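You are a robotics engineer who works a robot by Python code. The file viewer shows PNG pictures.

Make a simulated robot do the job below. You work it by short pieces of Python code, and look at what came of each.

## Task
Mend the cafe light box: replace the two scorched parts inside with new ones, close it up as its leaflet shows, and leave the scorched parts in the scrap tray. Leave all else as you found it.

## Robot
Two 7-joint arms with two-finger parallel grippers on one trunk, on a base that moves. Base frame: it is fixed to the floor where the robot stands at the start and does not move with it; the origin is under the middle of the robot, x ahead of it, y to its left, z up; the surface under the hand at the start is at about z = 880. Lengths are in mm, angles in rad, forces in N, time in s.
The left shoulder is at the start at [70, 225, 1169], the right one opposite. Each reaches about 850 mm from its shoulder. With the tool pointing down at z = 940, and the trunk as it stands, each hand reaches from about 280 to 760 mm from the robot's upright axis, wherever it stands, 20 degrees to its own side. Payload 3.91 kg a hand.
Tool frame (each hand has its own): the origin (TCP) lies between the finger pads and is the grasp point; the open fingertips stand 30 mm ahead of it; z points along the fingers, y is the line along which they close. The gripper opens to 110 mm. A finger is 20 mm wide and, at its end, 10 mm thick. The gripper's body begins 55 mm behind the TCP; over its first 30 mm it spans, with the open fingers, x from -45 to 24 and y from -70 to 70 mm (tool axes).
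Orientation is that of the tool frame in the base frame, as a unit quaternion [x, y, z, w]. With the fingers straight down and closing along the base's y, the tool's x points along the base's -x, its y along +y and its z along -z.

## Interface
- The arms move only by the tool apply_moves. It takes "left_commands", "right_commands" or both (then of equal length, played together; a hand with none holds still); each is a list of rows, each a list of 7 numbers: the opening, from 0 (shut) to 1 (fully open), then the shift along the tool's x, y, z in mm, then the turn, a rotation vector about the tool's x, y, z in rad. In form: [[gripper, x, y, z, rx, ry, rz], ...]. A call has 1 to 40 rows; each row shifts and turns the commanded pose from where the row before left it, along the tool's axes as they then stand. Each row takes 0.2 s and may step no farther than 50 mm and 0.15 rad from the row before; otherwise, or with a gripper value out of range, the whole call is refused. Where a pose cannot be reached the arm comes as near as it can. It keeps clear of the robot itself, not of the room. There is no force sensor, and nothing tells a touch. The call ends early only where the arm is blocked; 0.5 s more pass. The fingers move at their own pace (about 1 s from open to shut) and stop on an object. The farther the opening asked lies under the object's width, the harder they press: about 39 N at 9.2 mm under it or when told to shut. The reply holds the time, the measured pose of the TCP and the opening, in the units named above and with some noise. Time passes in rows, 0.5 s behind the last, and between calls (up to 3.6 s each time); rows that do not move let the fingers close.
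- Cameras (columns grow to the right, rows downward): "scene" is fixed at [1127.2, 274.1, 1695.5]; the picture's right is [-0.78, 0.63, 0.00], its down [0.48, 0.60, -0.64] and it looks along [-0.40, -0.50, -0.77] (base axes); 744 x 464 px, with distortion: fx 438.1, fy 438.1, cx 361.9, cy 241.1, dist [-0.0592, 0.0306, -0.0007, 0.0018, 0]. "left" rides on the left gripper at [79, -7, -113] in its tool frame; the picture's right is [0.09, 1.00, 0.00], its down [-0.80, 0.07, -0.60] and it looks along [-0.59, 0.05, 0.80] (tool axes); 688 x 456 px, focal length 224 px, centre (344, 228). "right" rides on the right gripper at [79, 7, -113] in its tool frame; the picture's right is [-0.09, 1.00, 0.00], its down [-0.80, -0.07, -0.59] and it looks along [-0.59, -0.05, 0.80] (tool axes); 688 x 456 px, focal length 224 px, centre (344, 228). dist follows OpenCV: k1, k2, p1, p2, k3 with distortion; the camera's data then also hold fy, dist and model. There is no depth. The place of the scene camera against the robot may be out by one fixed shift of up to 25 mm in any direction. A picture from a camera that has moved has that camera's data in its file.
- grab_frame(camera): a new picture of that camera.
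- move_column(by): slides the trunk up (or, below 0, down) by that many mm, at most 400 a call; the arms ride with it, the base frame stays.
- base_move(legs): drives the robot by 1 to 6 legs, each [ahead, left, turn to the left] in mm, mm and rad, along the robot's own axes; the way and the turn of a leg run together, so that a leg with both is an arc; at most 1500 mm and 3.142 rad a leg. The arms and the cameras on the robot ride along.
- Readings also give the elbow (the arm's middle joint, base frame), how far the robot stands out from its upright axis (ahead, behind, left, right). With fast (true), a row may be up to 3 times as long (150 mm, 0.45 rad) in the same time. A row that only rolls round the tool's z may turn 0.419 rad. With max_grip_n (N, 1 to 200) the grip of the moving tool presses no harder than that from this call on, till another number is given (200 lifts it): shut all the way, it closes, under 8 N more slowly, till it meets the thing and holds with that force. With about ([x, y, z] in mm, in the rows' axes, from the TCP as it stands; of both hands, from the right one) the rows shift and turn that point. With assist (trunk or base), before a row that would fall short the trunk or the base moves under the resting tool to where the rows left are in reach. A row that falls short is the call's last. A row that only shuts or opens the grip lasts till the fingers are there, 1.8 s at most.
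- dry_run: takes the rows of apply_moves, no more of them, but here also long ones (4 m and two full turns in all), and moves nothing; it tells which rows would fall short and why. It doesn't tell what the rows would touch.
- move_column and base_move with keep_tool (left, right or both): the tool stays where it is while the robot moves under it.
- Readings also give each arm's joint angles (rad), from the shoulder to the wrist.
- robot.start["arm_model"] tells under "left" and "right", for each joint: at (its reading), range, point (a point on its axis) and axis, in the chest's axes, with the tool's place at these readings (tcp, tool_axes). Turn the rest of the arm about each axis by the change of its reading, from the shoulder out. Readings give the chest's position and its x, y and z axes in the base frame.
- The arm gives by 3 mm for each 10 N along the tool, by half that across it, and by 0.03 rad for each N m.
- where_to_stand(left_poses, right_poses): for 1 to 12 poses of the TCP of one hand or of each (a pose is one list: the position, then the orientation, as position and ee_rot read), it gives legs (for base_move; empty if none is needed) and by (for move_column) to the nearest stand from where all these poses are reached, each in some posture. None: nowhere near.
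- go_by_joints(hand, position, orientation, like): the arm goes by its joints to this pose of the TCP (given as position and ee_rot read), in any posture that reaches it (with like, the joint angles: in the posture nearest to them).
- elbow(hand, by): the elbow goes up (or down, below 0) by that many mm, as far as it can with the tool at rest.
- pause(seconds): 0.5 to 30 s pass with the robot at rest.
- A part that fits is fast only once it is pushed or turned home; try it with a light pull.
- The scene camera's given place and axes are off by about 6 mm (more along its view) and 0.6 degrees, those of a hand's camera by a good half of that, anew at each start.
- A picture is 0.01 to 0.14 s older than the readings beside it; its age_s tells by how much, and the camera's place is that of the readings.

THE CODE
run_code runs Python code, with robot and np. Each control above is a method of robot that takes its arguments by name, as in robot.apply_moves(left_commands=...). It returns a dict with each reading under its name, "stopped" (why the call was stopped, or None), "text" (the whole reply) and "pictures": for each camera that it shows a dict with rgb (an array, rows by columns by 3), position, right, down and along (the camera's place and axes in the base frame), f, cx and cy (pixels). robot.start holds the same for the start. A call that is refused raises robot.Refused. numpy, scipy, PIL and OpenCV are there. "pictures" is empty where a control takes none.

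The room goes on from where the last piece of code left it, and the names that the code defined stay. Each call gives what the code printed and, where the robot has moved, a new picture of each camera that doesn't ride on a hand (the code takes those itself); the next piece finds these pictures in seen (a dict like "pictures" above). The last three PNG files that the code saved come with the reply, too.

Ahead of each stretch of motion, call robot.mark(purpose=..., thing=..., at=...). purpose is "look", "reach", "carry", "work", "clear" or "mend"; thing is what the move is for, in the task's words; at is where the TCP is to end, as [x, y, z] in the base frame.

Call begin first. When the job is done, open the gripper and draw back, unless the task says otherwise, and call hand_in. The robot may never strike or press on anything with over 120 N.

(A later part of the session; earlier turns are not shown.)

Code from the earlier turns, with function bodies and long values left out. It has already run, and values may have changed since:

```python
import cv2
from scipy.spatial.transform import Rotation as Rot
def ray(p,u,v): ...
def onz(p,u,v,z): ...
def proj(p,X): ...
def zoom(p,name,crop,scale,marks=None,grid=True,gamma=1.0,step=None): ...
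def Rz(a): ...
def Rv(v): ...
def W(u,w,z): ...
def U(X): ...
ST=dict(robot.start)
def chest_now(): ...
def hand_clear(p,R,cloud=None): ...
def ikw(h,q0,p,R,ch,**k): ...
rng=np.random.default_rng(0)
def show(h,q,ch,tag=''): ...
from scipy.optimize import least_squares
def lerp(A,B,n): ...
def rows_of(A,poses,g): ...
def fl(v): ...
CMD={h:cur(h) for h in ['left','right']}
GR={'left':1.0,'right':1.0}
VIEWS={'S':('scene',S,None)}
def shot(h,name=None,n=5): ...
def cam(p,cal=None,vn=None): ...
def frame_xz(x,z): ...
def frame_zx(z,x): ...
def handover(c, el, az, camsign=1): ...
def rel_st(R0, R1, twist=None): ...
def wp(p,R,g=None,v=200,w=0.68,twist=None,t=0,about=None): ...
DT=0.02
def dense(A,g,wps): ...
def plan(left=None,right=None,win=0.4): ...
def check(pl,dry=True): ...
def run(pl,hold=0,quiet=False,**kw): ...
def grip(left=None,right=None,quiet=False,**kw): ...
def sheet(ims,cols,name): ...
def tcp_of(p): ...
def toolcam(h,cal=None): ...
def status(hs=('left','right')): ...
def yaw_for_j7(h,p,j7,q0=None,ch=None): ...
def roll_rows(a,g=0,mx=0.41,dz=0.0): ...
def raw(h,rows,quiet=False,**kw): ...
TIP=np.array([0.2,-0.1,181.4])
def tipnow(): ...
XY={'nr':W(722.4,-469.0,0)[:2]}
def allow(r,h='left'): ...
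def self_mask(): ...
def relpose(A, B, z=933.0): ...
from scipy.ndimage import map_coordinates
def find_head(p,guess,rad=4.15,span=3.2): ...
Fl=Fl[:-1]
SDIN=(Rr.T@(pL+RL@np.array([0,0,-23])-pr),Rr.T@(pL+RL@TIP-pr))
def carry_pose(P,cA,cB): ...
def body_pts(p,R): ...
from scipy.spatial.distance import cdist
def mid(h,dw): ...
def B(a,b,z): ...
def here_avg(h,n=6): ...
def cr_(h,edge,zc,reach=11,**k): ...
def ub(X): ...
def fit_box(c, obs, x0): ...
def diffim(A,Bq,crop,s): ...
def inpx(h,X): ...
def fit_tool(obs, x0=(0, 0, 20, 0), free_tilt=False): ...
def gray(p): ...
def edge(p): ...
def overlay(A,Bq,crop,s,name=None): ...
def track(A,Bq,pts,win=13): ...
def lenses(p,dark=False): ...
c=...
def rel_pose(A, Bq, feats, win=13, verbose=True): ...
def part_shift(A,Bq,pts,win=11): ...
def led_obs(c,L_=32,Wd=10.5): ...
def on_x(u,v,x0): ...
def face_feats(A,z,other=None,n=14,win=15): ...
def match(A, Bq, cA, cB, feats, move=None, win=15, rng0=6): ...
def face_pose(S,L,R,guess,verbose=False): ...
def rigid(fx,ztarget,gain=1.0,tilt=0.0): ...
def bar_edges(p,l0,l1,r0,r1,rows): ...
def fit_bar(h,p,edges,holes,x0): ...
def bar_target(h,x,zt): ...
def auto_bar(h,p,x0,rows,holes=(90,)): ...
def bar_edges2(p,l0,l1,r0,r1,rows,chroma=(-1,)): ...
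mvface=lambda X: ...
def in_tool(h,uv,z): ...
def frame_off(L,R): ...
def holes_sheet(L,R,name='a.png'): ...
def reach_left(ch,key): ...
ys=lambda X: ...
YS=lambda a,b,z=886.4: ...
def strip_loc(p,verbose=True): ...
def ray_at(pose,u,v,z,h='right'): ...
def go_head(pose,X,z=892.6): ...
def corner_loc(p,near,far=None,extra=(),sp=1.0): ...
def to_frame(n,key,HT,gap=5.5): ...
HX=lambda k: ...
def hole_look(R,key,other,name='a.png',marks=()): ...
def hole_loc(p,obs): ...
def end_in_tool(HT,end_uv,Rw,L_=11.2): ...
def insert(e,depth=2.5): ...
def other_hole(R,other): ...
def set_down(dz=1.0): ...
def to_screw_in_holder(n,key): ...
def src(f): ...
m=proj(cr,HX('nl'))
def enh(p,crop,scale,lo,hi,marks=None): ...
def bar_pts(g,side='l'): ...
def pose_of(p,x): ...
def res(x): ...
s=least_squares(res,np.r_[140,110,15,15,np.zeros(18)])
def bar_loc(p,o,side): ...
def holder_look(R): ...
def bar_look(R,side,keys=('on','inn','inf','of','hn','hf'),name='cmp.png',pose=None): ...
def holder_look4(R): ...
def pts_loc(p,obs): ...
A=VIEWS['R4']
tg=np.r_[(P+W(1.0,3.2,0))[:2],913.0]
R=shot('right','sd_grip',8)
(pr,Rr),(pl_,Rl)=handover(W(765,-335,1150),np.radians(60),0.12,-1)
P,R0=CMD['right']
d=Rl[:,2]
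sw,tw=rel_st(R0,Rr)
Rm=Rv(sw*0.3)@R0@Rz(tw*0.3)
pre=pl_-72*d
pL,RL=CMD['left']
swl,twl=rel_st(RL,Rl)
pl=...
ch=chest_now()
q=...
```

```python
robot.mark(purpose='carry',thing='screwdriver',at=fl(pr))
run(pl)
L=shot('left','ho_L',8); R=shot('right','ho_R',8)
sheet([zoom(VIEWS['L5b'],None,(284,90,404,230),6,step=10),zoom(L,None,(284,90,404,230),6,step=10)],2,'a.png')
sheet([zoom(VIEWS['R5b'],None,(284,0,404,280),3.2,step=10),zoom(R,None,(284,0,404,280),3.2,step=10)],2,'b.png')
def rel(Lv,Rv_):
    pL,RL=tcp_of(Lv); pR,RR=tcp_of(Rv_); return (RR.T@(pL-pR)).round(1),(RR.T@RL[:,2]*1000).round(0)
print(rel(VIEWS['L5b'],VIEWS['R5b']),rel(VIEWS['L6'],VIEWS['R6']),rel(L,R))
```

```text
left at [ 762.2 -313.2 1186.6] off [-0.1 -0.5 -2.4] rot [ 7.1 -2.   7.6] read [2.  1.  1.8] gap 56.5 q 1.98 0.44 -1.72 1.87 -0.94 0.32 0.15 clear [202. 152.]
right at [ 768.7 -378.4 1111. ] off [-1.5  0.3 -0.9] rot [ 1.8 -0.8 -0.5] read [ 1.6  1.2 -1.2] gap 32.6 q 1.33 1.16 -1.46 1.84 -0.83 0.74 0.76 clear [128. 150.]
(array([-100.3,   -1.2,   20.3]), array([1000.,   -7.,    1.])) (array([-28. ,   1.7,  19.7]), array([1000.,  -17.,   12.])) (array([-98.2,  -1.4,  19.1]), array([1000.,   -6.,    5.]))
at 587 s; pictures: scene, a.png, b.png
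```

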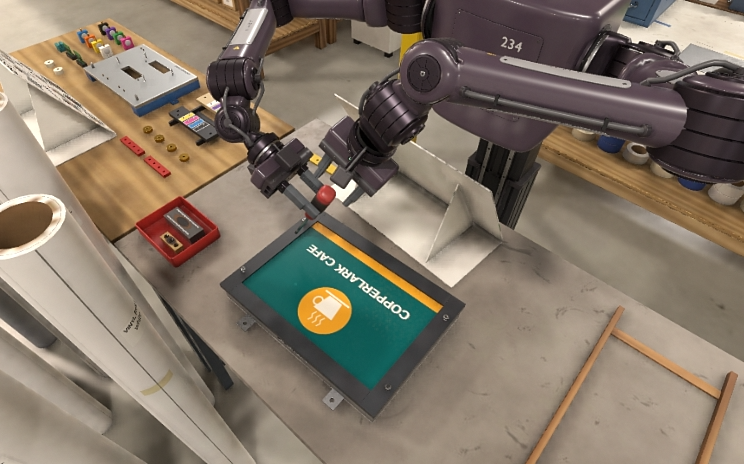

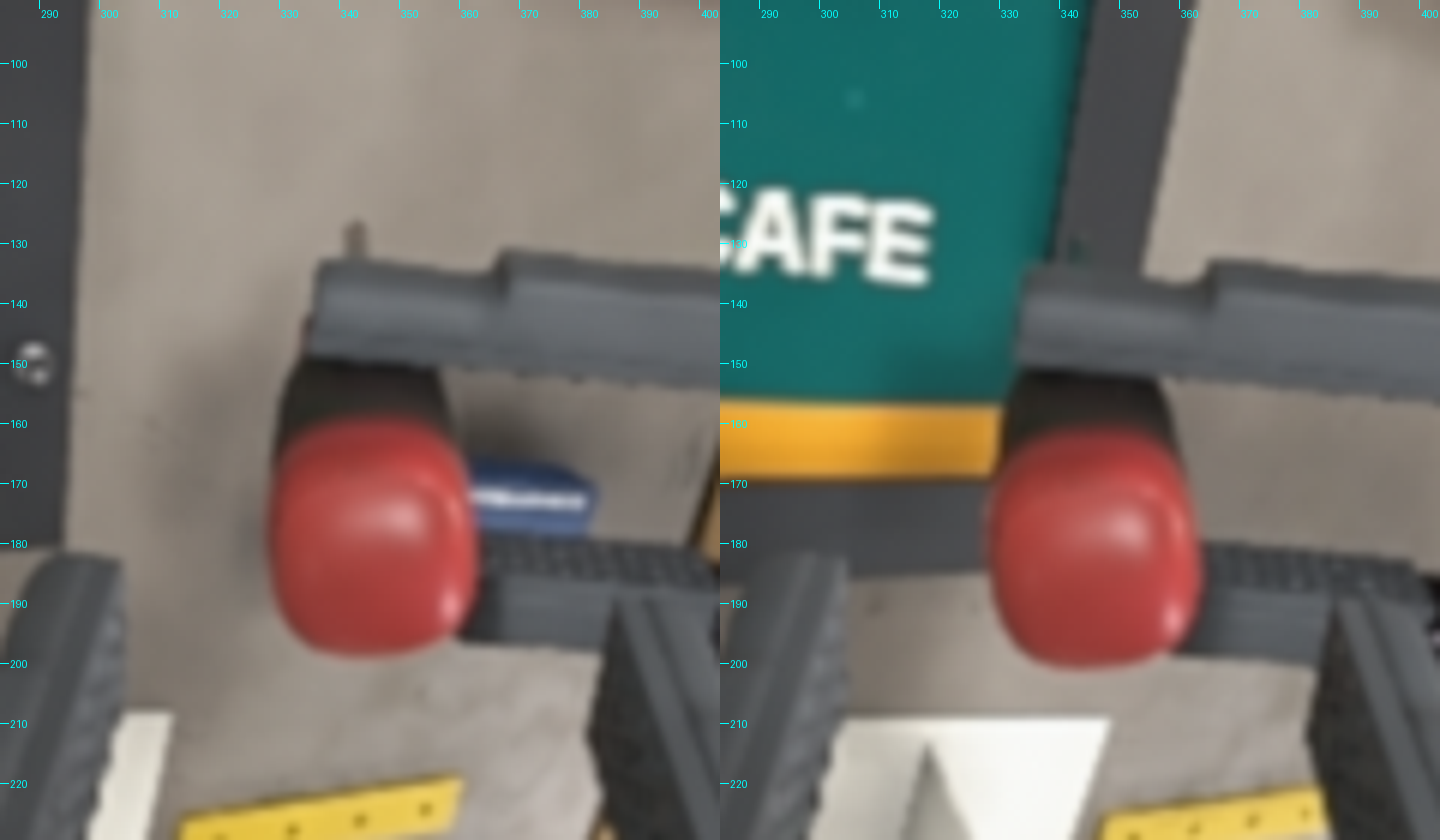

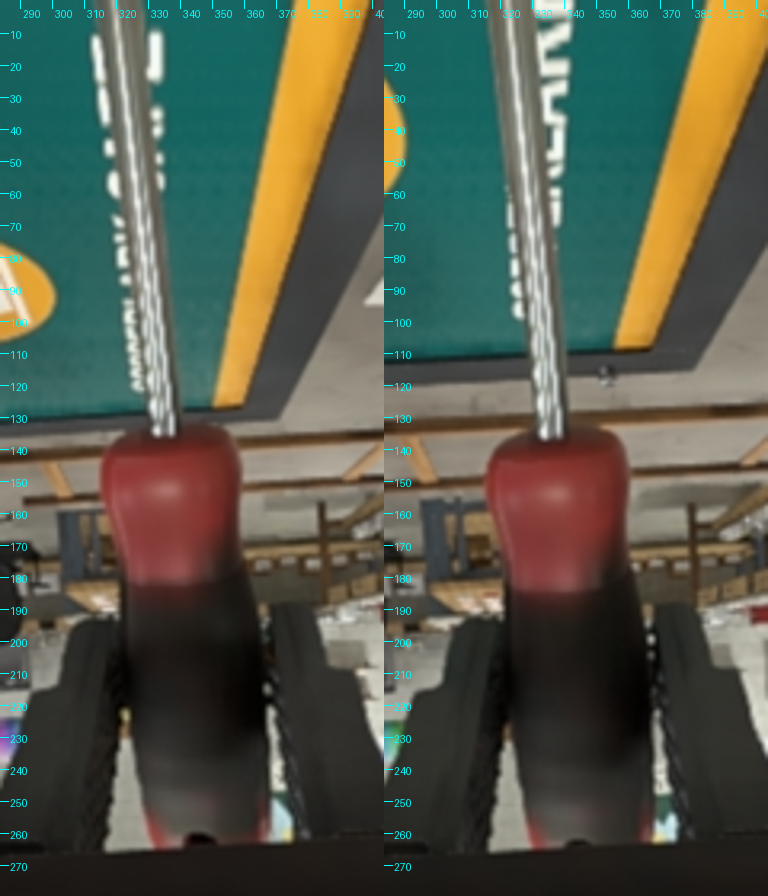

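```python
P,RL=CMD['left']
# take out the small steady turn error of the left hand on the way
RL2=Rv(-W(3.5,-0.5,5)*1e-3)@RL
tg=P+RL@np.array([-0.8,0,70.3])
robot.mark(purpose='reach',thing='screwdriver',at=fl(tg))
run(plan(left=[wp(tg-RL[:,2]*12,RL2,v=110),wp(tg,RL2,v=45)],win=0.3))
L=shot('left','ho_L2',10); R=shot('right','ho_R2',4); print(rel(L,R))
sheet([zoom(v,None,(304,120,384,270),6,[proj(toolcam('left'),TIP)],step=10) for v in (VIEWS['L6'],VIEWS['L7'],L)],3,'a.png')
```

```text
left at [ 766.7 -348.7 1125.4] off [ 1.  -1.  -2.7] rot [ 6.1 -4.9  2.7] read [0.3 0.2 2.1] gap 56.5 q 1.87 0.32 -1.80 1.79 -0.85 0.20 0.13 clear [174. 148.]
(array([-27.8,  -1.5,  18.6]), array([1000.,   -3.,    0.]))
at 589 s; pictures: scene, a.png
```

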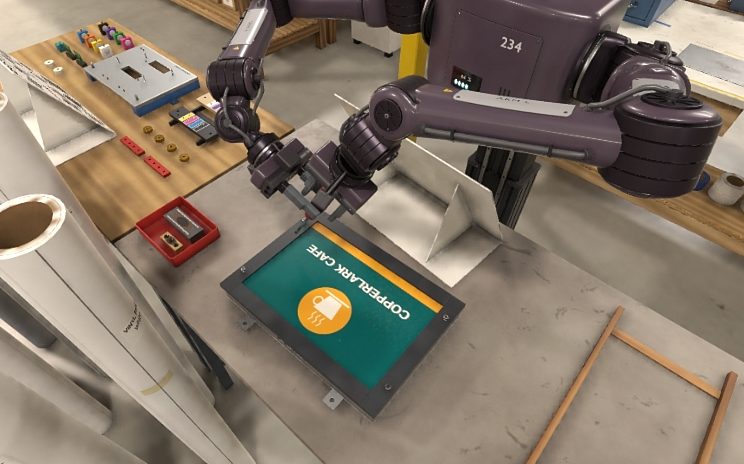

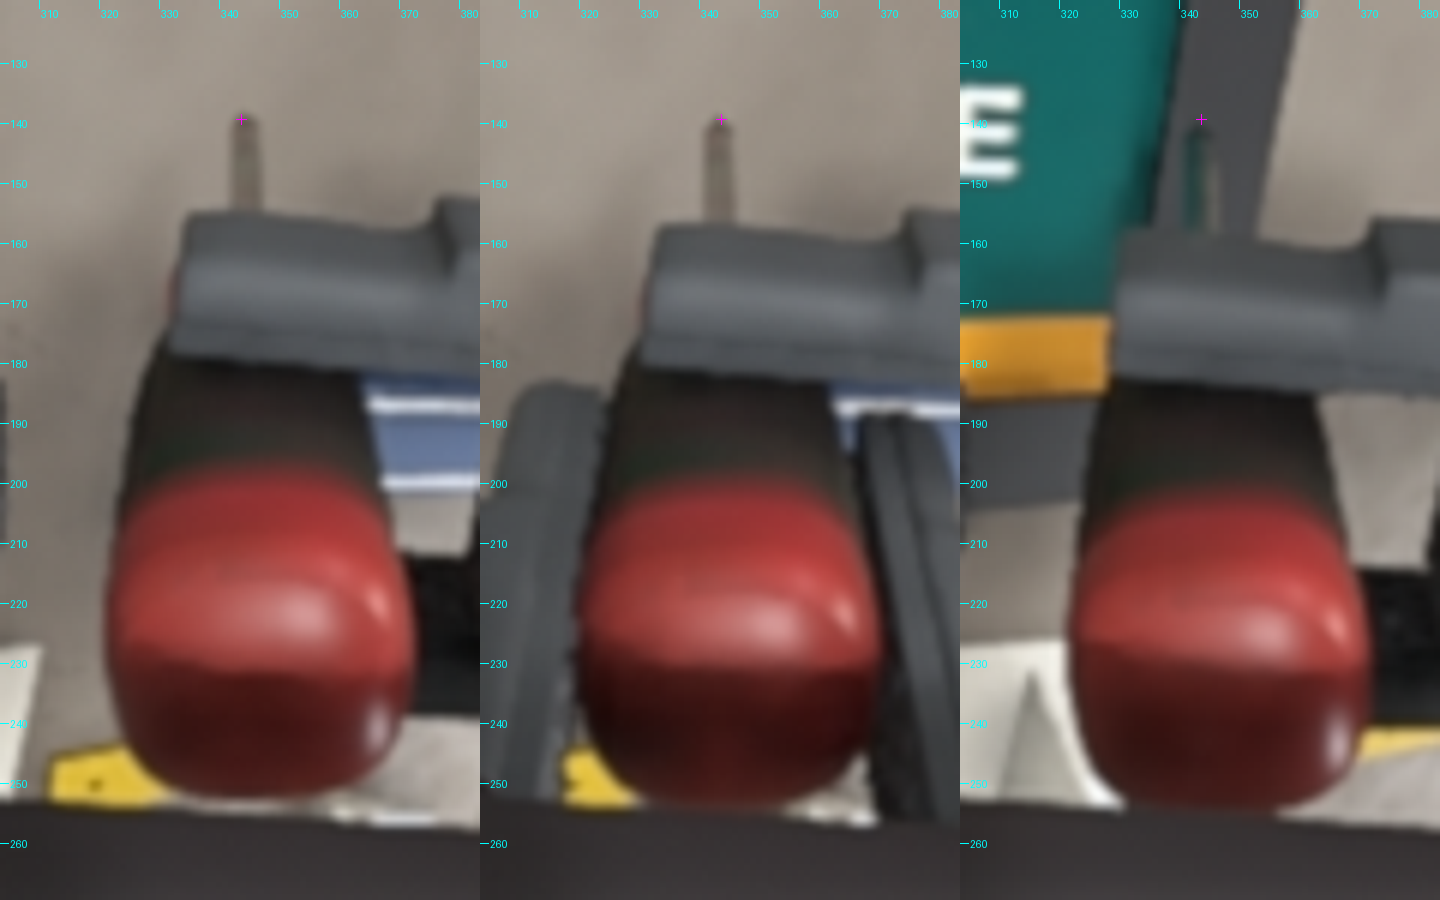

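```python
r=raw('left',[[0.45,-1.4,0.6,0,0,0,0],[0.35,0,0,0,0,0,0],[0,0,0,0,0,0,0]])
L=shot('left','ho_L3',10); R=shot('right','ho_R3',4); print(rel(L,R))
sheet([zoom(v,None,(304,120,384,270),6,[proj(toolcam('left'),TIP)],step=10) for v in (VIEWS['L7'],L)],3,'a.png')
```

```text
left at [ 763.9 -348.3 1127.3] off [-0.4  0.1 -1.1] rot [-0.1 -0.2  3.5] read [2.9 0.2 0.5] gap 28.8 q 1.86 0.33 -1.79 1.79 -0.84 0.20 0.13 clear [173. 146.]
(array([-28.5,   1.7,  17.3]), array([1000.,    2.,   -1.]))
at 590 s; pictures: scene, a.png
```

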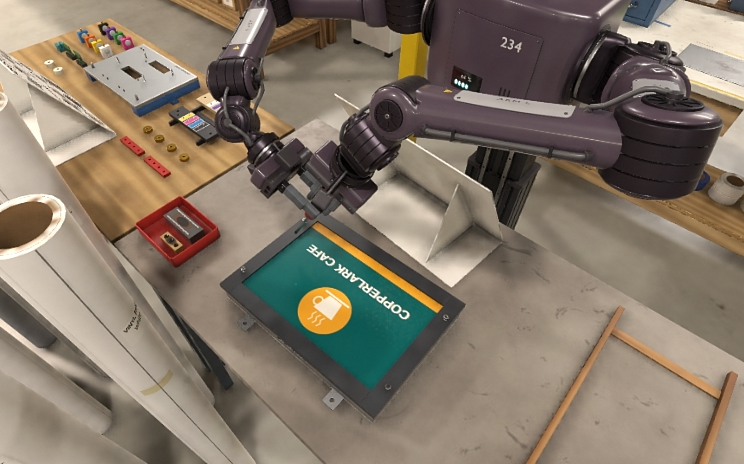

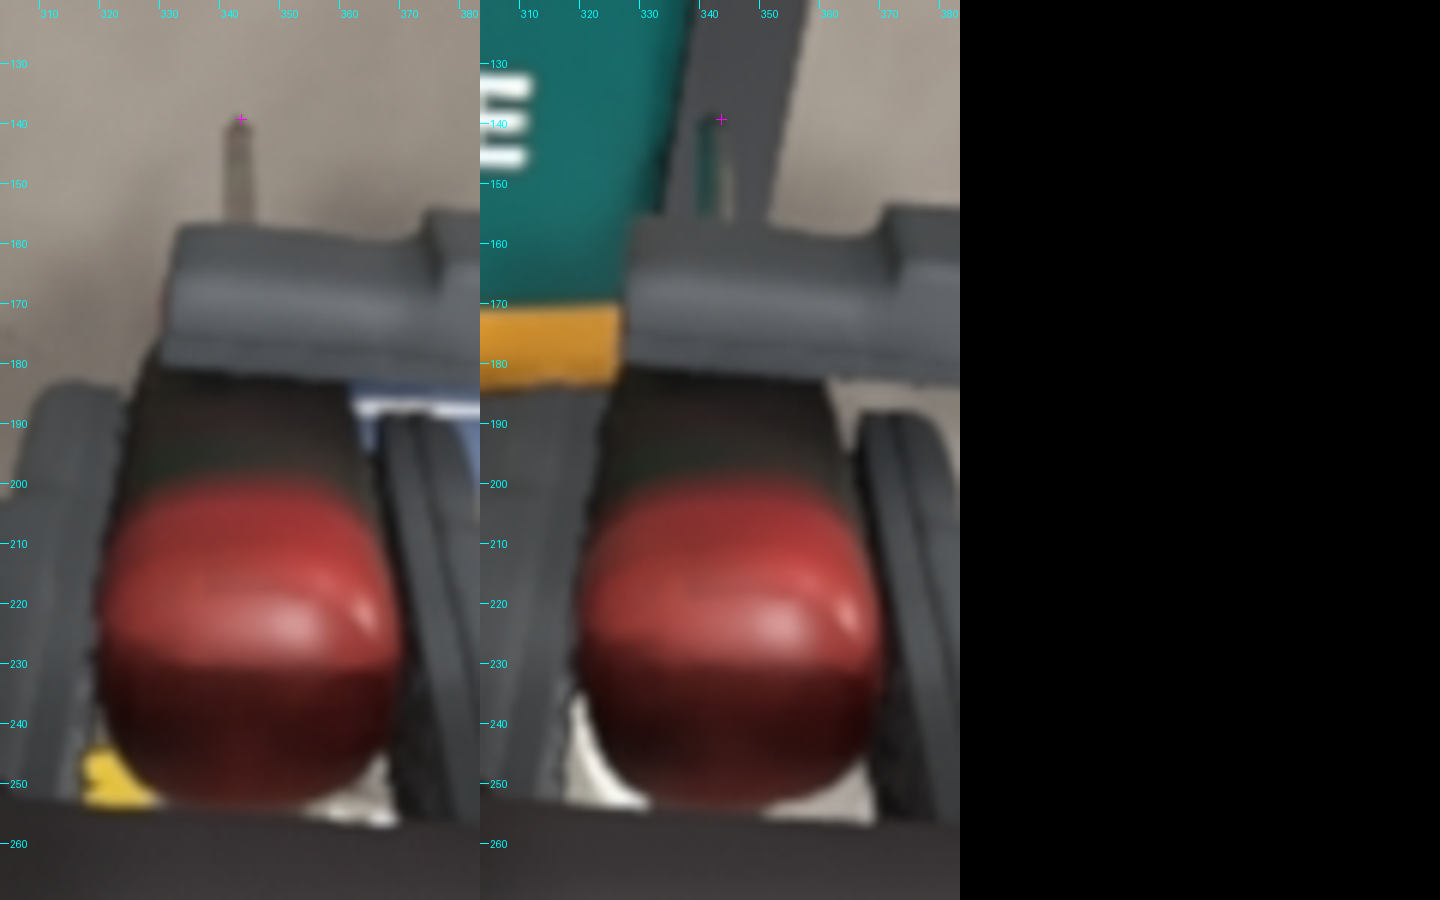

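```python
ch=chest_now(); print(U(ch[0]))
for key in ('nl','fl','fr','nr'):
    tgt=np.r_[XY[key],940+181.4]
    Rl_,tw=yaw_for_j7('left',tgt,0.0)
    q=np.array(ST['left_joint angles'],float)
    for pp,RR in lerp(CMD['left'],(tgt,Rl_),10): q,e1,e2=ikw('left',q,pp,RR,ch)
    show('left',q,ch,f'{key} err {e1:.1f} {e2:.3f}')
    # camera sweep against the leaflet stand
    print('   sweep clear',min(hand_clear(tgt,Rl_@Rz(a)) for a in np.linspace(-2.8,2.8,15)).round())
    print('  ',robot.dry_run(left_commands=rows_of(CMD['left'],[(tgt,Rl_),(tgt,Rl_@Rz(-2.4)),(tgt,Rl_),(tgt,Rl_@Rz(2.4))],[0,0,0,0]))['text'])
print([ (j['range']) for j in robot.start['arm_model']['left']['joints']] if 'joints' in robot.start['arm_model']['left'] else robot.start['arm_model']['left'].keys())
```

```text
[ 327.8 -242.4 1322.6]
nl err 0.0 0.000  2.15  0.74 -2.00  2.15 -1.32  0.33 -0.00 elbow [ 597.  171. 1443.] clear arm 136 hand 106
   sweep clear 67.0
   every row is in reach
fl err 0.0 0.000  2.01  0.38 -2.13  1.32 -1.30  0.49 -0.05 elbow [ 657.   76. 1435.] clear arm 211 hand 255
   sweep clear 222.0
   every row is in reach
fr err 84.7 0.101  1.94 -0.40 -2.14  0.81 -1.14  0.77  0.00 elbow [ 649. -151. 1410.] clear arm 171 hand 237
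   sweep clear 256.0
   left hand would fall short: row 1, 2, 3, 4 (row 1: the arm would meet the robot's body; short by 73.0 mm and 0.227 rad; no clear posture reaches the last pose from here; it does with the base 0.0 mm ahead and -200.0 to the left; with assist the robot looks for a place from which the rows are in reach)
nr err 19.5 0.057  1.83 -0.40 -1.64  1.10 -1.47  0.28 -0.00 elbow [ 654. -154. 1390.] clear arm 155 hand 120
   sweep clear 96.0
   left hand would fall short: row 1, 2, 3, 4 (row 1: the arm would meet the other arm; short by 37.0 mm and 0.157 rad; no clear posture reaches the last pose from here; it does with the base 0.0 mm ahead and -100.0 to the left; it does with the tool turned by [-0.506, -0.105, 0.0] rad about the base axes; with assist the robot looks for a place from which the rows are in reach)
dict_keys(['at', 'range', 'point', 'axis', 'slides', 'tcp', 'tool_axes'])
at 590 s; pictures: scene
```

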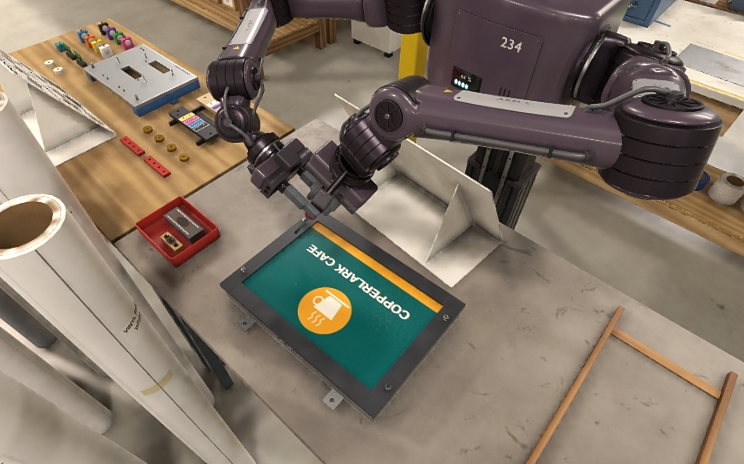

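```python
print(np.round(robot.start['arm_model']['left']['range'],2).tolist())
PR,RR_=CMD['right']; PL,RL=CMD['left']
tgt=np.r_[XY['nl'],952]; Rl_,tw=yaw_for_j7('left',tgt+[0,0,TIP[2]],2.6); print(tw)
back=PR-RR_[:,2]*80
pl=plan(right=[wp(back,RR_,v=110),wp(back+W(0,-40,0),RR_,v=110)],
        left=[wp(PL,RL,t=0.7),wp(np.r_[XY['nl'],968]-Rl_@TIP,Rl_,twist=tw,w=0.68,v=160,about=TIP),wp(tgt-Rl_@TIP,Rl_,v=40)])
check(pl)
print('tip',[U(p+R@TIP).round().astype(int).tolist() for p,R in pl['left'][0]])
print('hand dist',[int(cdist(body_pts(*a),body_pts(*b)).min()) for a,b in zip(pl['left'][0],pl['right'][0])])
```

```text
[[-1.15, 2.97], [-0.4, 2.57], [-2.57, 2.57], [0.03, 2.51], [-1.47, 1.47], [-2.01, 2.01], [-3.0, 3.0]]
-2.682928218889224
left n=28 err [0. 0.] minclear [143.3  91.8]  2.04  0.77 -1.83  2.14 -1.45  0.31  2.58 elbow [ 602.  177. 1421.] clear arm 143 hand 94
right n=28 err [0. 0.] minclear [128.4 148.6]  1.51  1.27 -1.52  1.65 -1.17  0.98  0.46 elbow [ 499. -748. 1317.] clear arm 144 hand 162
every row is in reach
tip [[775, -439, 972], [775, -439, 972], [775, -439, 972], [775, -438, 972], [773, -429, 971], [771, -413, 971], [768, -396, 971], [765, -379, 971], [762, -362, 971], [759, -345, 971], [757, -327, 970], [754, -310, 970], [751, -293, 970], [748, -276, 970], [745, -259, 970], [742, -241, 970], [740, -224, 969], [737, -207, 969], [734, -190, 969], [731, -173, 969], [728, -155, 969], [725, -138, 969], [723, -121, 968], [720, -104, 968], [718, -91, 966], [717, -86, 960], [717, -86, 954], [717, -86, 952]]
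hand dist [21, 22, 24, 27, 35, 49, 47, 43, 50, 65, 85, 108, 132, 156, 178, 198, 214, 221, 229, 238, 249, 261, 274, 287, 299, 303, 303, 303]
at 590 s; pictures: scene
```

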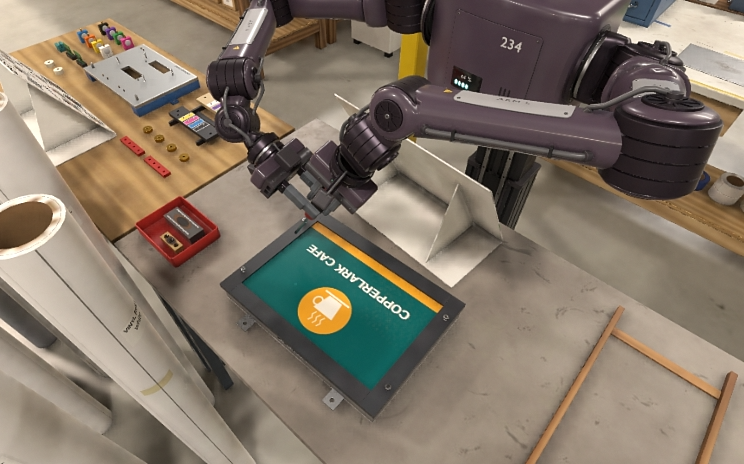

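```python
print([int((PR-p)@RR_[:,2]) for p,R in pl['right'][0]][:10])
assert (PR-pl['right'][0][3][0])@RR_[:,2]>55
robot.mark(purpose='clear',thing='screwdriver',at=fl(back))
grip(right=0.55,quiet=True)
pl['right']=(pl['right'][0],[0.55]*len(pl['right'][0]))
robot.mark(purpose='carry',thing='screwdriver',at=fl(tgt-Rl_@TIP))
r=run(pl); print(U(tipnow()),allow(r))
L=shot('left','t_nl0',10); m=proj(cam(L),np.r_[XY['nl'],945.5]); c,s=find_head(L,m); print(m,c,s,U(onz(cam(L),*c,945.5)))
zoom(L,'a.png',(323,118,365,162),20,[c,proj(toolcam('left'),TIP)],step=5)
```

```text
[0, 1, 3, 6, 10, 14, 20, 25, 31, 37]
Traceback (most recent call last):
  File "code252", line 2, in <module>
    assert (PR-pl['right'][0][3][0])@RR_[:,2]>55
           ^^^^^^^^^^^^^^^^^^^^^^^^^^^^^^^^^^^^^
AssertionError
at 590 s; pictures: none, as the robot has not moved
```

```python
lw=[wp(PL,RL,t=0.7),wp(np.r_[XY['nl'],968]-Rl_@TIP,Rl_,twist=tw,w=0.68,v=160,about=TIP),wp(tgt-Rl_@TIP,Rl_,v=40)]
T_=len(dense(CMD['left'],0,lw)[0])*DT
pl=plan(right=[wp(back,RR_,v=115,g=0.55),wp(back+W(0,-40,0),RR_,v=110),wp(back+W(0,-40,0),RR_,t=T_-1.1)],left=lw)
print([int((PR-p)@RR_[:,2]) for p,R in pl['right'][0]][:10],[int(np.linalg.norm(p-PL)) for p,R in pl['left'][0]][:10])
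print('hand dist',[int(cdist(body_pts(*a),body_pts(*b)).min()) for a,b in zip(pl['left'][0],pl['right'][0])])
assert (PR-pl['right'][0][3][0])@RR_[:,2]>55
robot.mark(purpose='clear',thing='screwdriver',at=fl(back))
grip(right=0.55,quiet=True)
robot.mark(purpose='carry',thing='screwdriver',at=fl(tgt-Rl_@TIP))
r=run(pl); print(U(tipnow()),allow(r))
L=shot('left','t_nl0',10); m=proj(cam(L),np.r_[XY['nl'],945.5]); c,s=find_head(L,m); print(m,c,s,U(onz(cam(L),*c,945.5)))
zoom(L,'a.png',(323,118,365,162),20,[c,proj(toolcam('left'),TIP)],step=5)
```

```text
[6, 23, 46, 68, 88, 105, 113, 114, 114, 114] [0, 0, 0, 0, 7, 20, 33, 46, 60, 73]
hand dist [26, 43, 53, 53, 60, 76, 93, 107, 122, 138, 155, 174, 191, 205, 222, 240, 251, 254, 257, 262, 267, 275, 283, 294, 302, 305, 303, 303]
left at [ 719.1  -87.1 1132.1] off [ 2.1 -0.6 -1.3] rot [ 0.9  2.9 -0.4] read [ 0.2 -1.3  1.9] gap 28.8 q 2.27 0.70 -2.10 2.15 -1.24 0.41 2.62 clear [146.  98.]
right at [ 777.3 -485.8 1151.8] off [-1.2  1.6 -0.1] rot [-0.9 -0.8 -3.2] read [ 0.5 -1.8 -2.6] gap 60.7 q 1.49 1.26 -1.49 1.64 -1.18 0.97 0.46 clear [144. 163.]
[718.3 -87.  950.7] [5.76, -0.349]
[343.7 137. ] [344.  138.3] 9.919367405605511 [718.5 -86.5 945.5]
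at 597 s; pictures: scene, a.png
```

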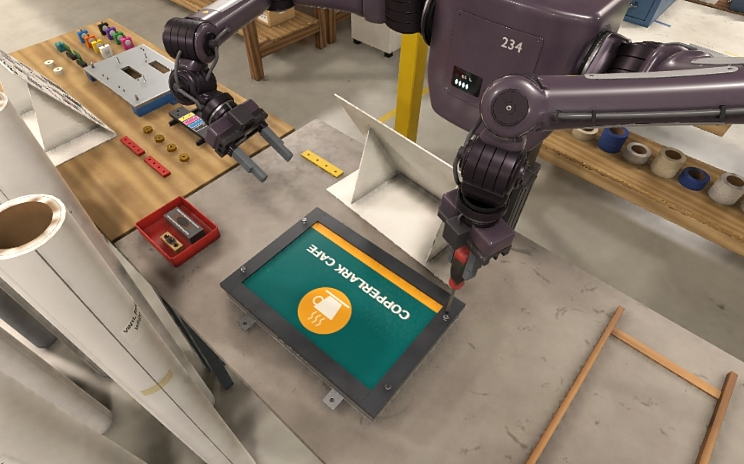

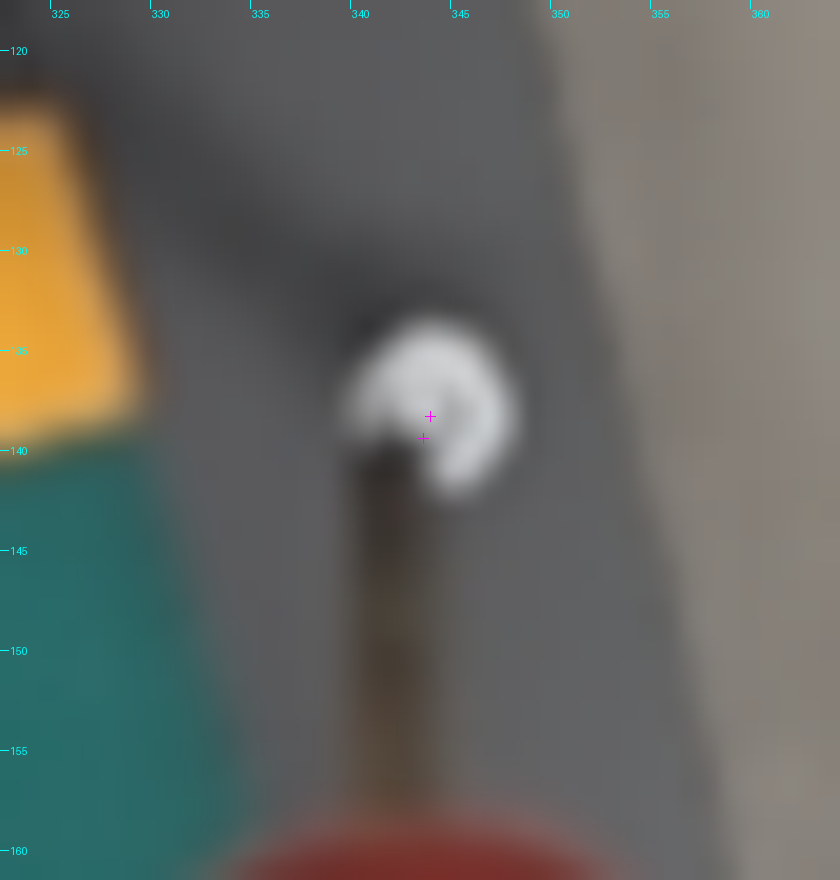

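```python
L=shot('left','t_nl0',24)
old=VIEWS['L8']; print(U(tcp_of(old)[0]),[ (k,len(globals()[k])) for k in ('F','Fu','Fr','Fn','Fl') if isinstance(globals()[k],list)])
sheet([zoom(v,None,(316,128,372,200),12,[proj(toolcam('left'),TIP)],step=5,gamma=0.7) for v in (Fl[-1] if isinstance(Fl,list) else old,L)],2,'a.png')
sheet([zoom(v,None,(304,180,384,260),9,step=5,gamma=0.7) for v in (Fl[-1] if isinstance(Fl,list) else old,L)],2,'b.png')
```

```text
[ 723.7 -469.1 1132.7] [('F', 14), ('Fr', 2), ('Fn', 2), ('Fl', 7)]
at 597 s; pictures: a.png, b.png
```

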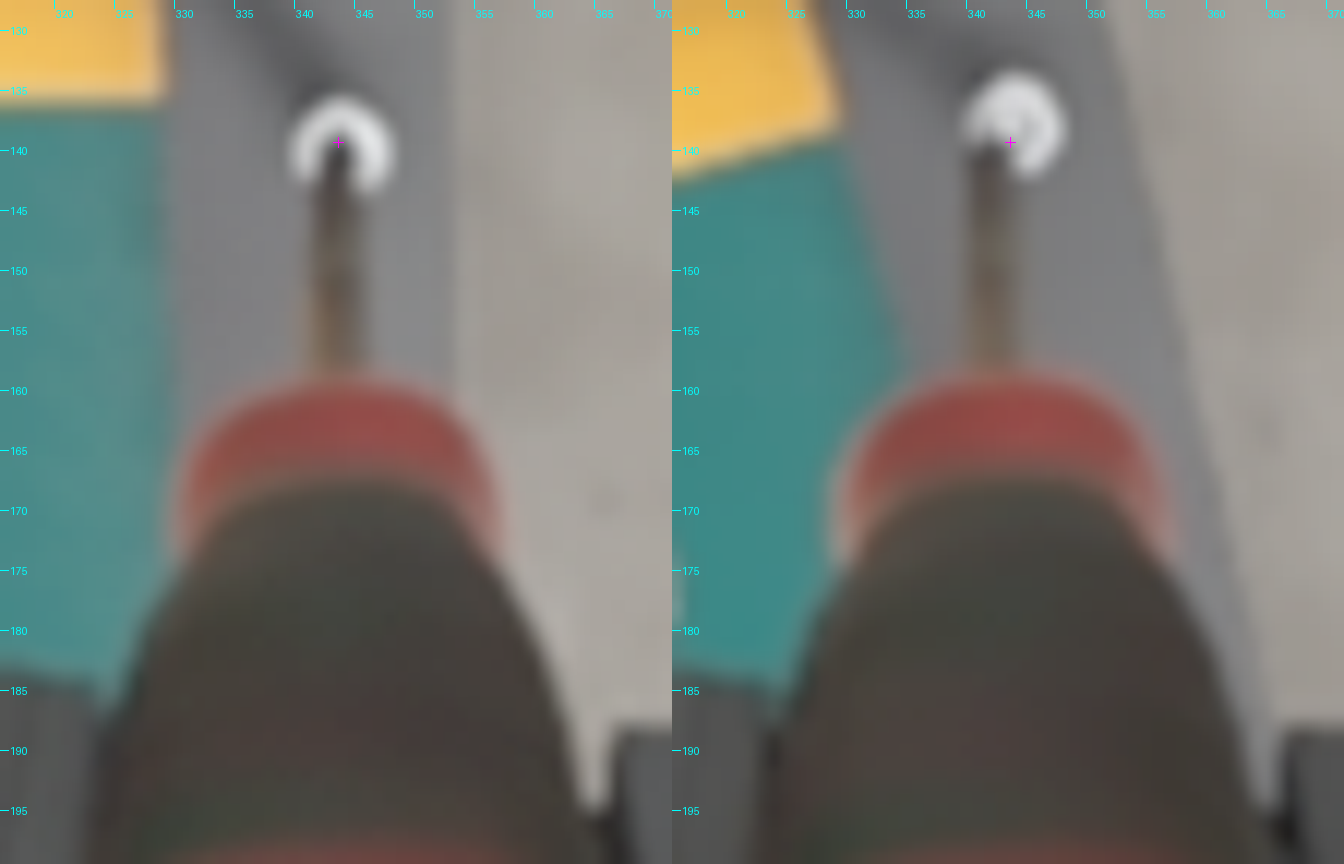

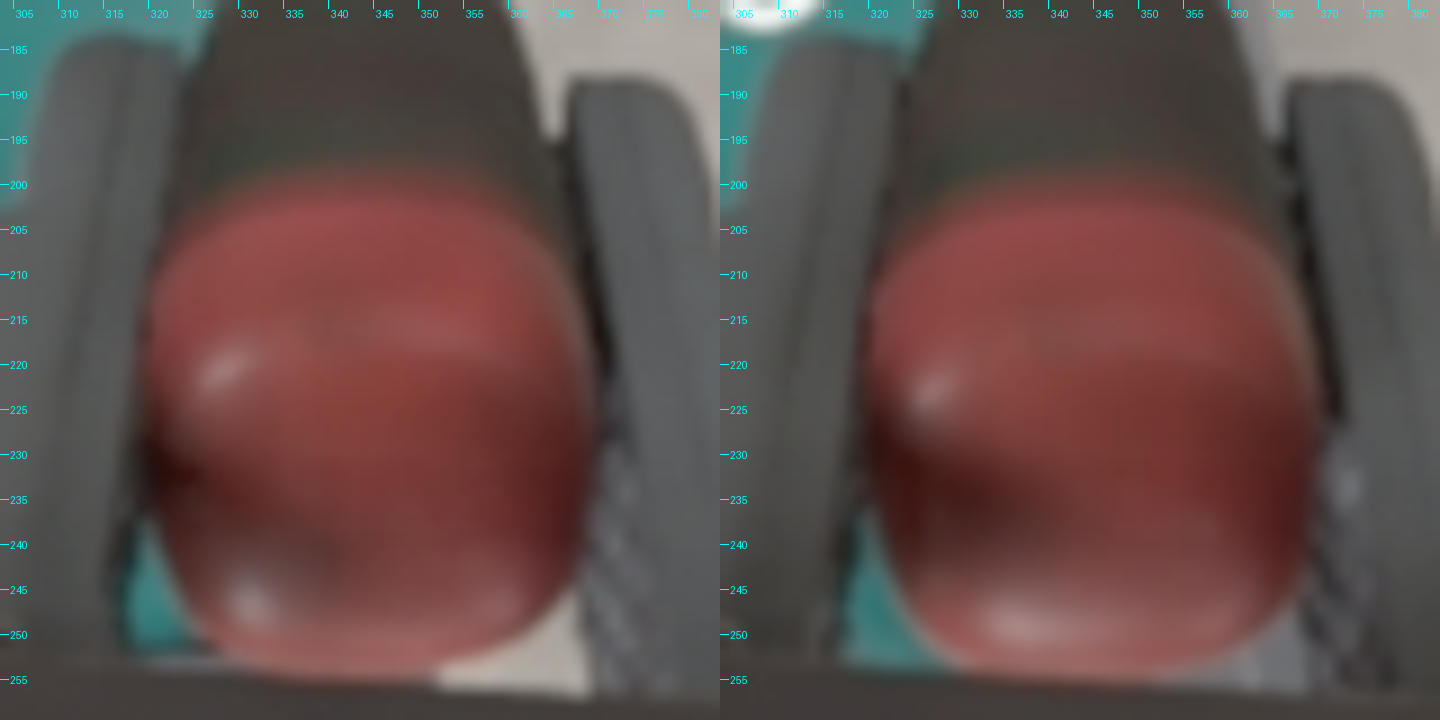

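```python
tcl=toolcam('left'); TIP_OLD=np.array([0.2,-0.1,181.4])
o,d=ray(tcl,341.95,139.0); TIP=o+d*(181.4-o[2])/d[2]; print('TIP',TIP,proj(tcl,TIP_OLD)); SEAT=np.array([342.0,139.7])
def find_head(p,guess,rad=4.15,span=3.2):
    g=p['rgb'].astype(float).mean(2); best=None; an=np.radians(np.arange(0,360,10))
    for du in np.arange(-span,span+.01,0.1):
        for dv in np.arange(-span,span+.01,0.1):
            c=np.array(guess)+[du,dv]; ring=lambda r:(c[0]+r*np.cos(an),c[1]+r*np.sin(an))
            ui,vi=ring(rad-1.1); uo,vo=ring(rad+1.1); um,vm=ring(rad)
            ok=~((np.abs(um-SEAT[0])<3.6)&(vm>138.6))
            d=(map_coordinates(g,[vi,ui],order=1)-map_coordinates(g,[vo,uo],order=1))[ok]
            s=np.mean(np.sign(d)*np.sqrt(np.abs(d)))
            if best is None or s>best[0]: best=(s,c)
    return best[1],best[0]
def roll2(a,dz=0.0,mx=0.41):
    rows=roll_rows(a,0,mx,dz)
    for r in rows: s=TIP-Rz(r[6])@TIP; r[1],r[2]=float(s[0]),float(s[1])
    return rows
def eng2(zseat,pre=2.5):
    L=shot('left',None,6); p,R=tcp_of(L); t=(p+L['tcp'][0])/2+R@TIP; h=t[2]-(zseat+2.5)
    c,s=find_head(L,proj(tcl,TIP+[0,0,h]),span=3.6)
    if s<4: zoom(L,'a.png',(325,120,361,156),20,[c],step=5); raise RuntimeError(f'head unclear {s}')
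    o,d=ray(tcl,*c); X=o+d*(TIP[2]+h-o[2])/d[2]; dx,dy=(X-TIP)[:2]; dz=t[2]-(zseat-pre); a=max(h-2.5,0)
    print('  aim %.1f %.1f down %.1f'%(dx,dy,dz),end=' ')
    return [[0,float(dx),float(dy),float(a),0,0,0],[0,0,0,float((dz-a)/2),0,0,0],[0,0,0,float((dz-a)/2),0,0,0]]
TL={}
def report(key,r=None):
    L=shot('left',None,8); p,R=tcp_of(L); t=p+R@TIP; lag=Rot.from_matrix(CMD['left'][1].T@R).as_rotvec()[2]
    c2,s2=find_head(L,SEAT,span=2.5); ok=np.linalg.norm(c2-SEAT)<1.0; F=TL.setdefault(key,[]); F.append(L)
    print(key,len(F),'tip',U(t).round(1).tolist(),'defl %.1f'%(p[2]-CMD['left'][0][2]),'lag %.3f'%lag,'j7 %.2f'%ST['left_joint angles'][6],'gap',ST['left_finger_gap'],'seated' if ok else 'NOT seated',c2)
    return ok,t,L
def turn(key,zseat,a=1.5*np.pi,pre=2.5):
    r=raw('left',eng2(zseat,pre)+roll2(a,a/(2*np.pi)),quiet=True); return report(key)
def back_up(a=-1.5*np.pi,up=9):
    return raw('left',[[0,0,0,-up/2,0,0,0],[0,0,0,-up/2,0,0,0]]+roll2(a),quiet=True)
robot.mark(purpose='work',thing='screw',at=fl(np.r_[XY['nl'],938+181.4]))
ok,t,L=turn('nl',943.2)
zoom(L,'a.png',(323,118,365,162),20,[SEAT],step=5)
```

```text
TIP [  0.5  -2.3 181.4] [343.7 139.4]
  aim -0.1 2.7 down 10.9 nl 1 tip [718.3, -86.9, 942.3] defl 2.0 lag -0.002 j7 -2.06 gap 28.8 seated [342.4 139. ]
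at 601 s; pictures: scene, a.png
```

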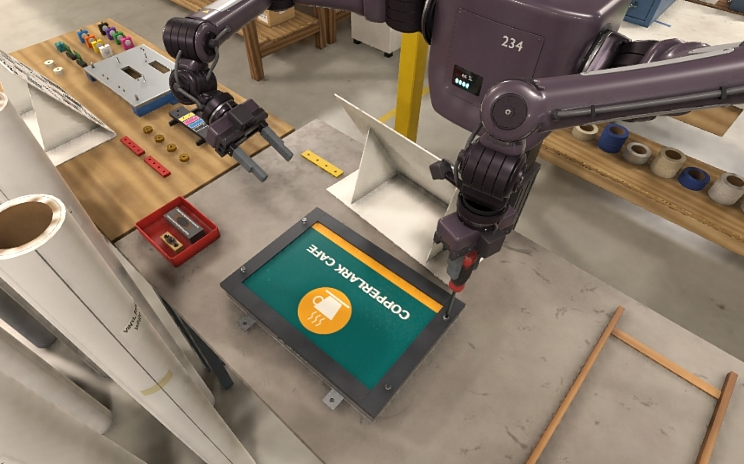

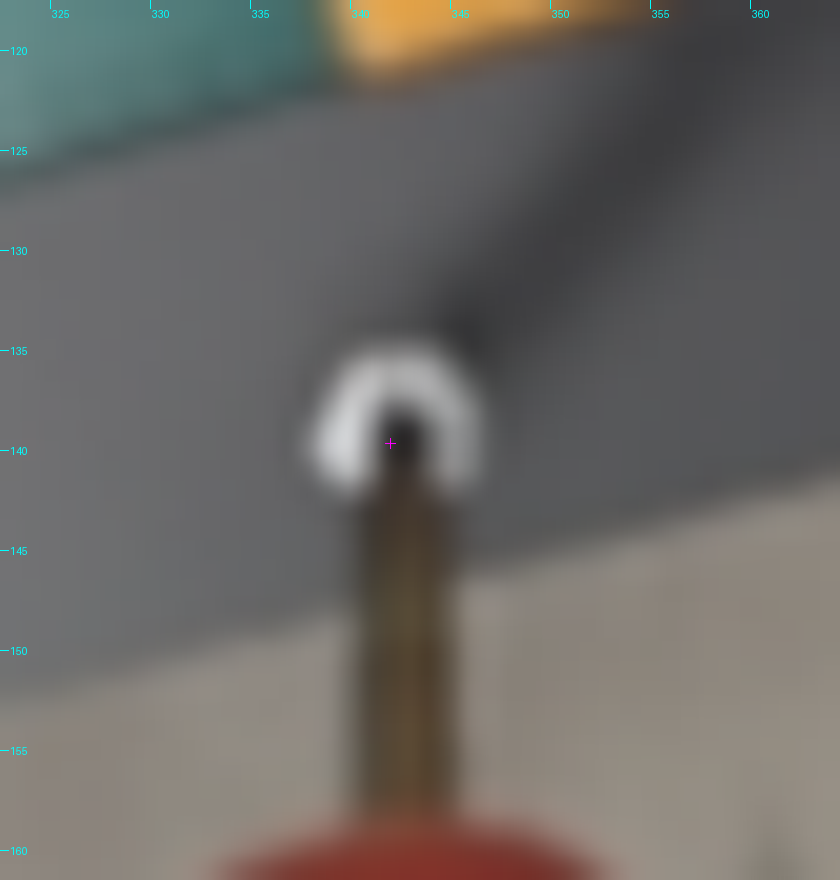

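```python
def learn(L,k=0.6):
    global TIP,SEAT
    c2,s2=find_head(L,SEAT,span=2.5)
    if np.linalg.norm(c2-SEAT)<1.0:
        SEAT=SEAT+k*(c2-SEAT); o,d=ray(tcl,SEAT[0],SEAT[1]-0.7); TIP=o+d*(181.4-o[2])/d[2]
def sink(key):
    F=TL[key]
    try: d=relpose(F[-2],F[-1]); print('    sank %.2f cc %.3f'%(-d[0][2],d[1]),'TIP',TIP.round(1)); return -d[0][2]
    except Exception as ex: print('    relpose failed'); return None
learn(L); z=942.4
for i in range(3):
    back_up(); ok,t,L=turn('nl',z); s=sink('nl'); learn(L)
    if not ok or s is None or s<0.3: break
    z-=0.75
zoom(L,'a.png',(323,118,365,162),20,[SEAT],step=5)
```

```text
aim -1.0 -0.4 down 9.1 nl 2 tip [717.1, -85.9, 942.0] defl 2.6 lag -0.005 j7 -2.06 gap 28.8 seated [342.6 139. ]
    sank 0.62 cc 0.999 TIP [  1.   -2.  181.4]
  aim -0.2 0.8 down 7.9 nl 3 tip [716.4, -85.9, 941.3] defl 1.6 lag -0.005 j7 -2.06 gap 28.8 seated [342.9 139.2]
    sank 0.47 cc 1.000 TIP [  1.3  -1.7 181.4]
  aim -0.8 0.5 down 10.0 nl 4 tip [718.0, -87.4, 940.9] defl 2.9 lag 0.000 j7 -2.07 gap 28.8 seated [342.9 139.1]
    sank 0.80 cc 1.000 TIP [  1.2  -1.4 181.4]
at 622 s; pictures: scene, a.png
```

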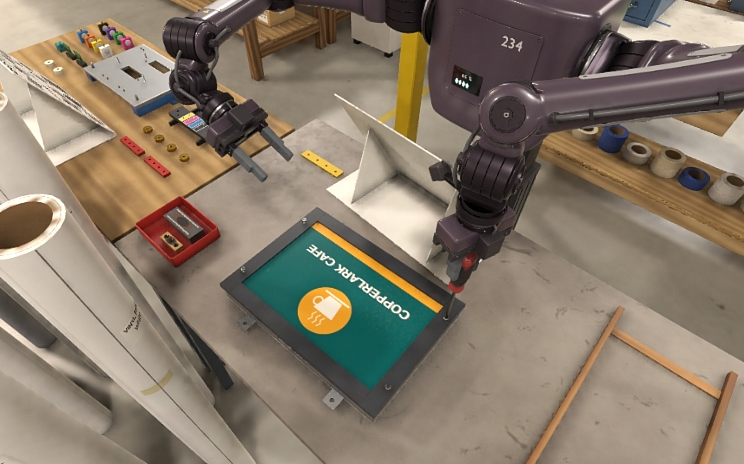

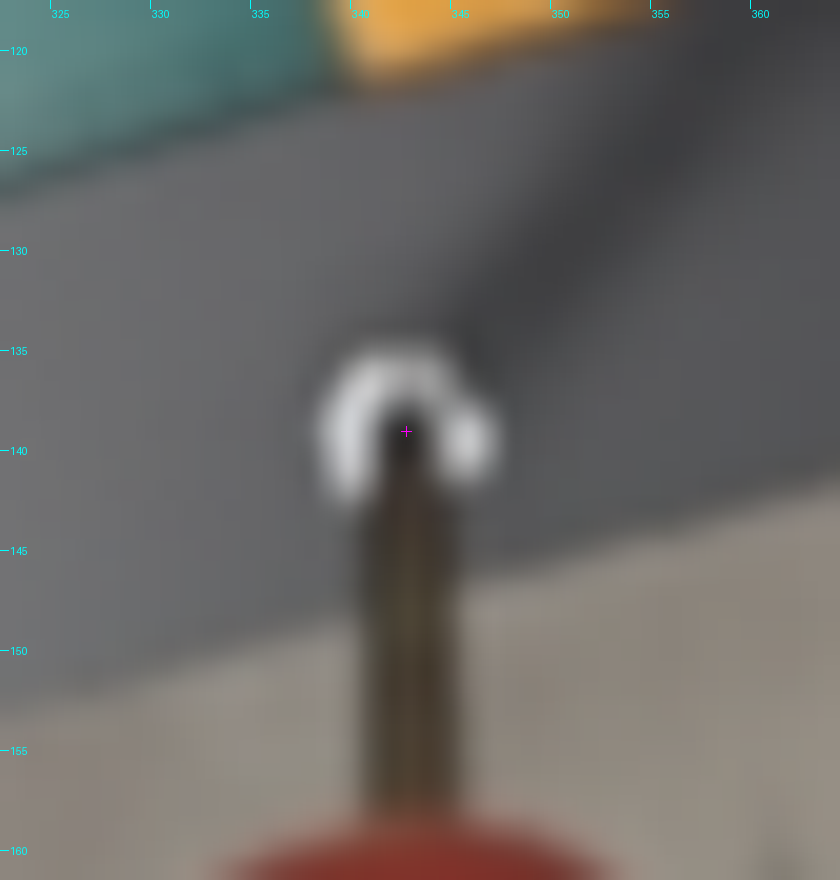

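```python
z=940.4
for i in range(2):
    back_up(); ok,t,L=turn('nl',z); s=sink('nl'); learn(L)
    if not ok or s is None or s<0.3: break
    z-=0.7
# absolute check against the pictures taken while unscrewing this screw
def tip_vs(A,B_,TA,TB,z=933.):
    # height of the tip in picture B_ over that in picture A, from the printed face
    us=np.arange(700,920,1.0); ws=np.arange(-440,-112,1.0); G=np.array([[W(u,w,z) for w in ws] for u in us])
    def rect(p,c):
        uv=proj(c,G.reshape(-1,3)).reshape(len(us),len(ws),2).astype(np.float32); ok=(((G-c['position'])@c['along'])>50)
        m=cv2.remap(self_mask(),uv[...,0],uv[...,1],cv2.INTER_NEAREST)*ok; a=p['rgb'].astype(np.float32); g=cv2.remap(a[...,0]-0.5*a[...,2],uv[...,0],uv[...,1],cv2.INTER_LINEAR)
        return cv2.GaussianBlur(g,(0,0),1.5)-cv2.GaussianBlur(g,(0,0),6),cv2.erode(m.astype(np.uint8),np.ones((15,15),np.uint8))
    cA,cB=cam(A),cam(B_); a,ma=rect(A,cA); b,mb=rect(B_,cB); m=(ma&mb)
    H=np.eye(3,dtype=np.float32); cc,H=cv2.findTransformECC(a,b,H,cv2.MOTION_HOMOGRAPHY,(3,100,1e-6),m,1)
    vv,uu=np.nonzero(m); wgt=np.abs(a[vv,uu])+1e-3; ii=rng.choice(len(uu),400,p=wgt/wgt.sum()); pa=np.stack([uu[ii],vv[ii]],1).astype(float); pb=cv2.perspectiveTransform(pa[None],H.astype(float))[0]
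    f=lambda q:np.array([W(us[0]+y,ws[0]+x,z) for x,y in q]); X=f(pa); px=proj(cB,f(pb)); sc=np.array([1,1,1,1e-3,1e-3,1e-3])
    s=least_squares(lambda x:(proj(cam(B_,None,x*sc),X)-px).ravel(),np.zeros(6)); q=cam(B_,np.zeros(6),s.x*sc); p,R=tcp_of(q); p0,R0=tcp_of(A)
    return ((p+R@TB)-(p0+R0@TA)).round(2),round(cc,3),int((m>0).sum())
for i,A in enumerate(Fl[:4]):
    try: print(i,U(tcp_of(A)[0]).round(1),tip_vs(A,L,TIP_OLD,TIP))
    except Exception as ex: print(i,'fail',str(ex)[-80:])
```

```text
aim 0.2 -0.4 down 7.5 nl 5 tip [717.1, -86.1, 938.9] defl 0.1 lag -0.005 j7 -2.07 gap 28.8 seated [343.1 139. ]
    sank 0.53 cc 1.000 TIP [  1.3  -1.3 181.4]
  aim 0.5 0.5 down 8.2 nl 6 tip [716.6, -86.6, 938.7] defl -0.1 lag -0.008 j7 -2.07 gap 28.8 seated [343. 139.]
    sank 0.69 cc 1.000 TIP [  1.4  -1.  181.4]
0 [ 719.4  -89.1 1120.5] (array([ 1.3,  1.5, -3.2]), 0.984, 6266)
1 [ 716.1  -87.1 1120.2] (array([ 0.6,  1.2, -3.7]), 0.983, 6623)
2 [ 716.5  -86.6 1122.4] (array([ 1.4,  1.4, -4.7]), 0.984, 6576)
3 [ 717.1  -88.7 1122.9] (array([ 2.6,  2.4, -3.8]), 0.985, 6108)
at 636 s; pictures: scene
```

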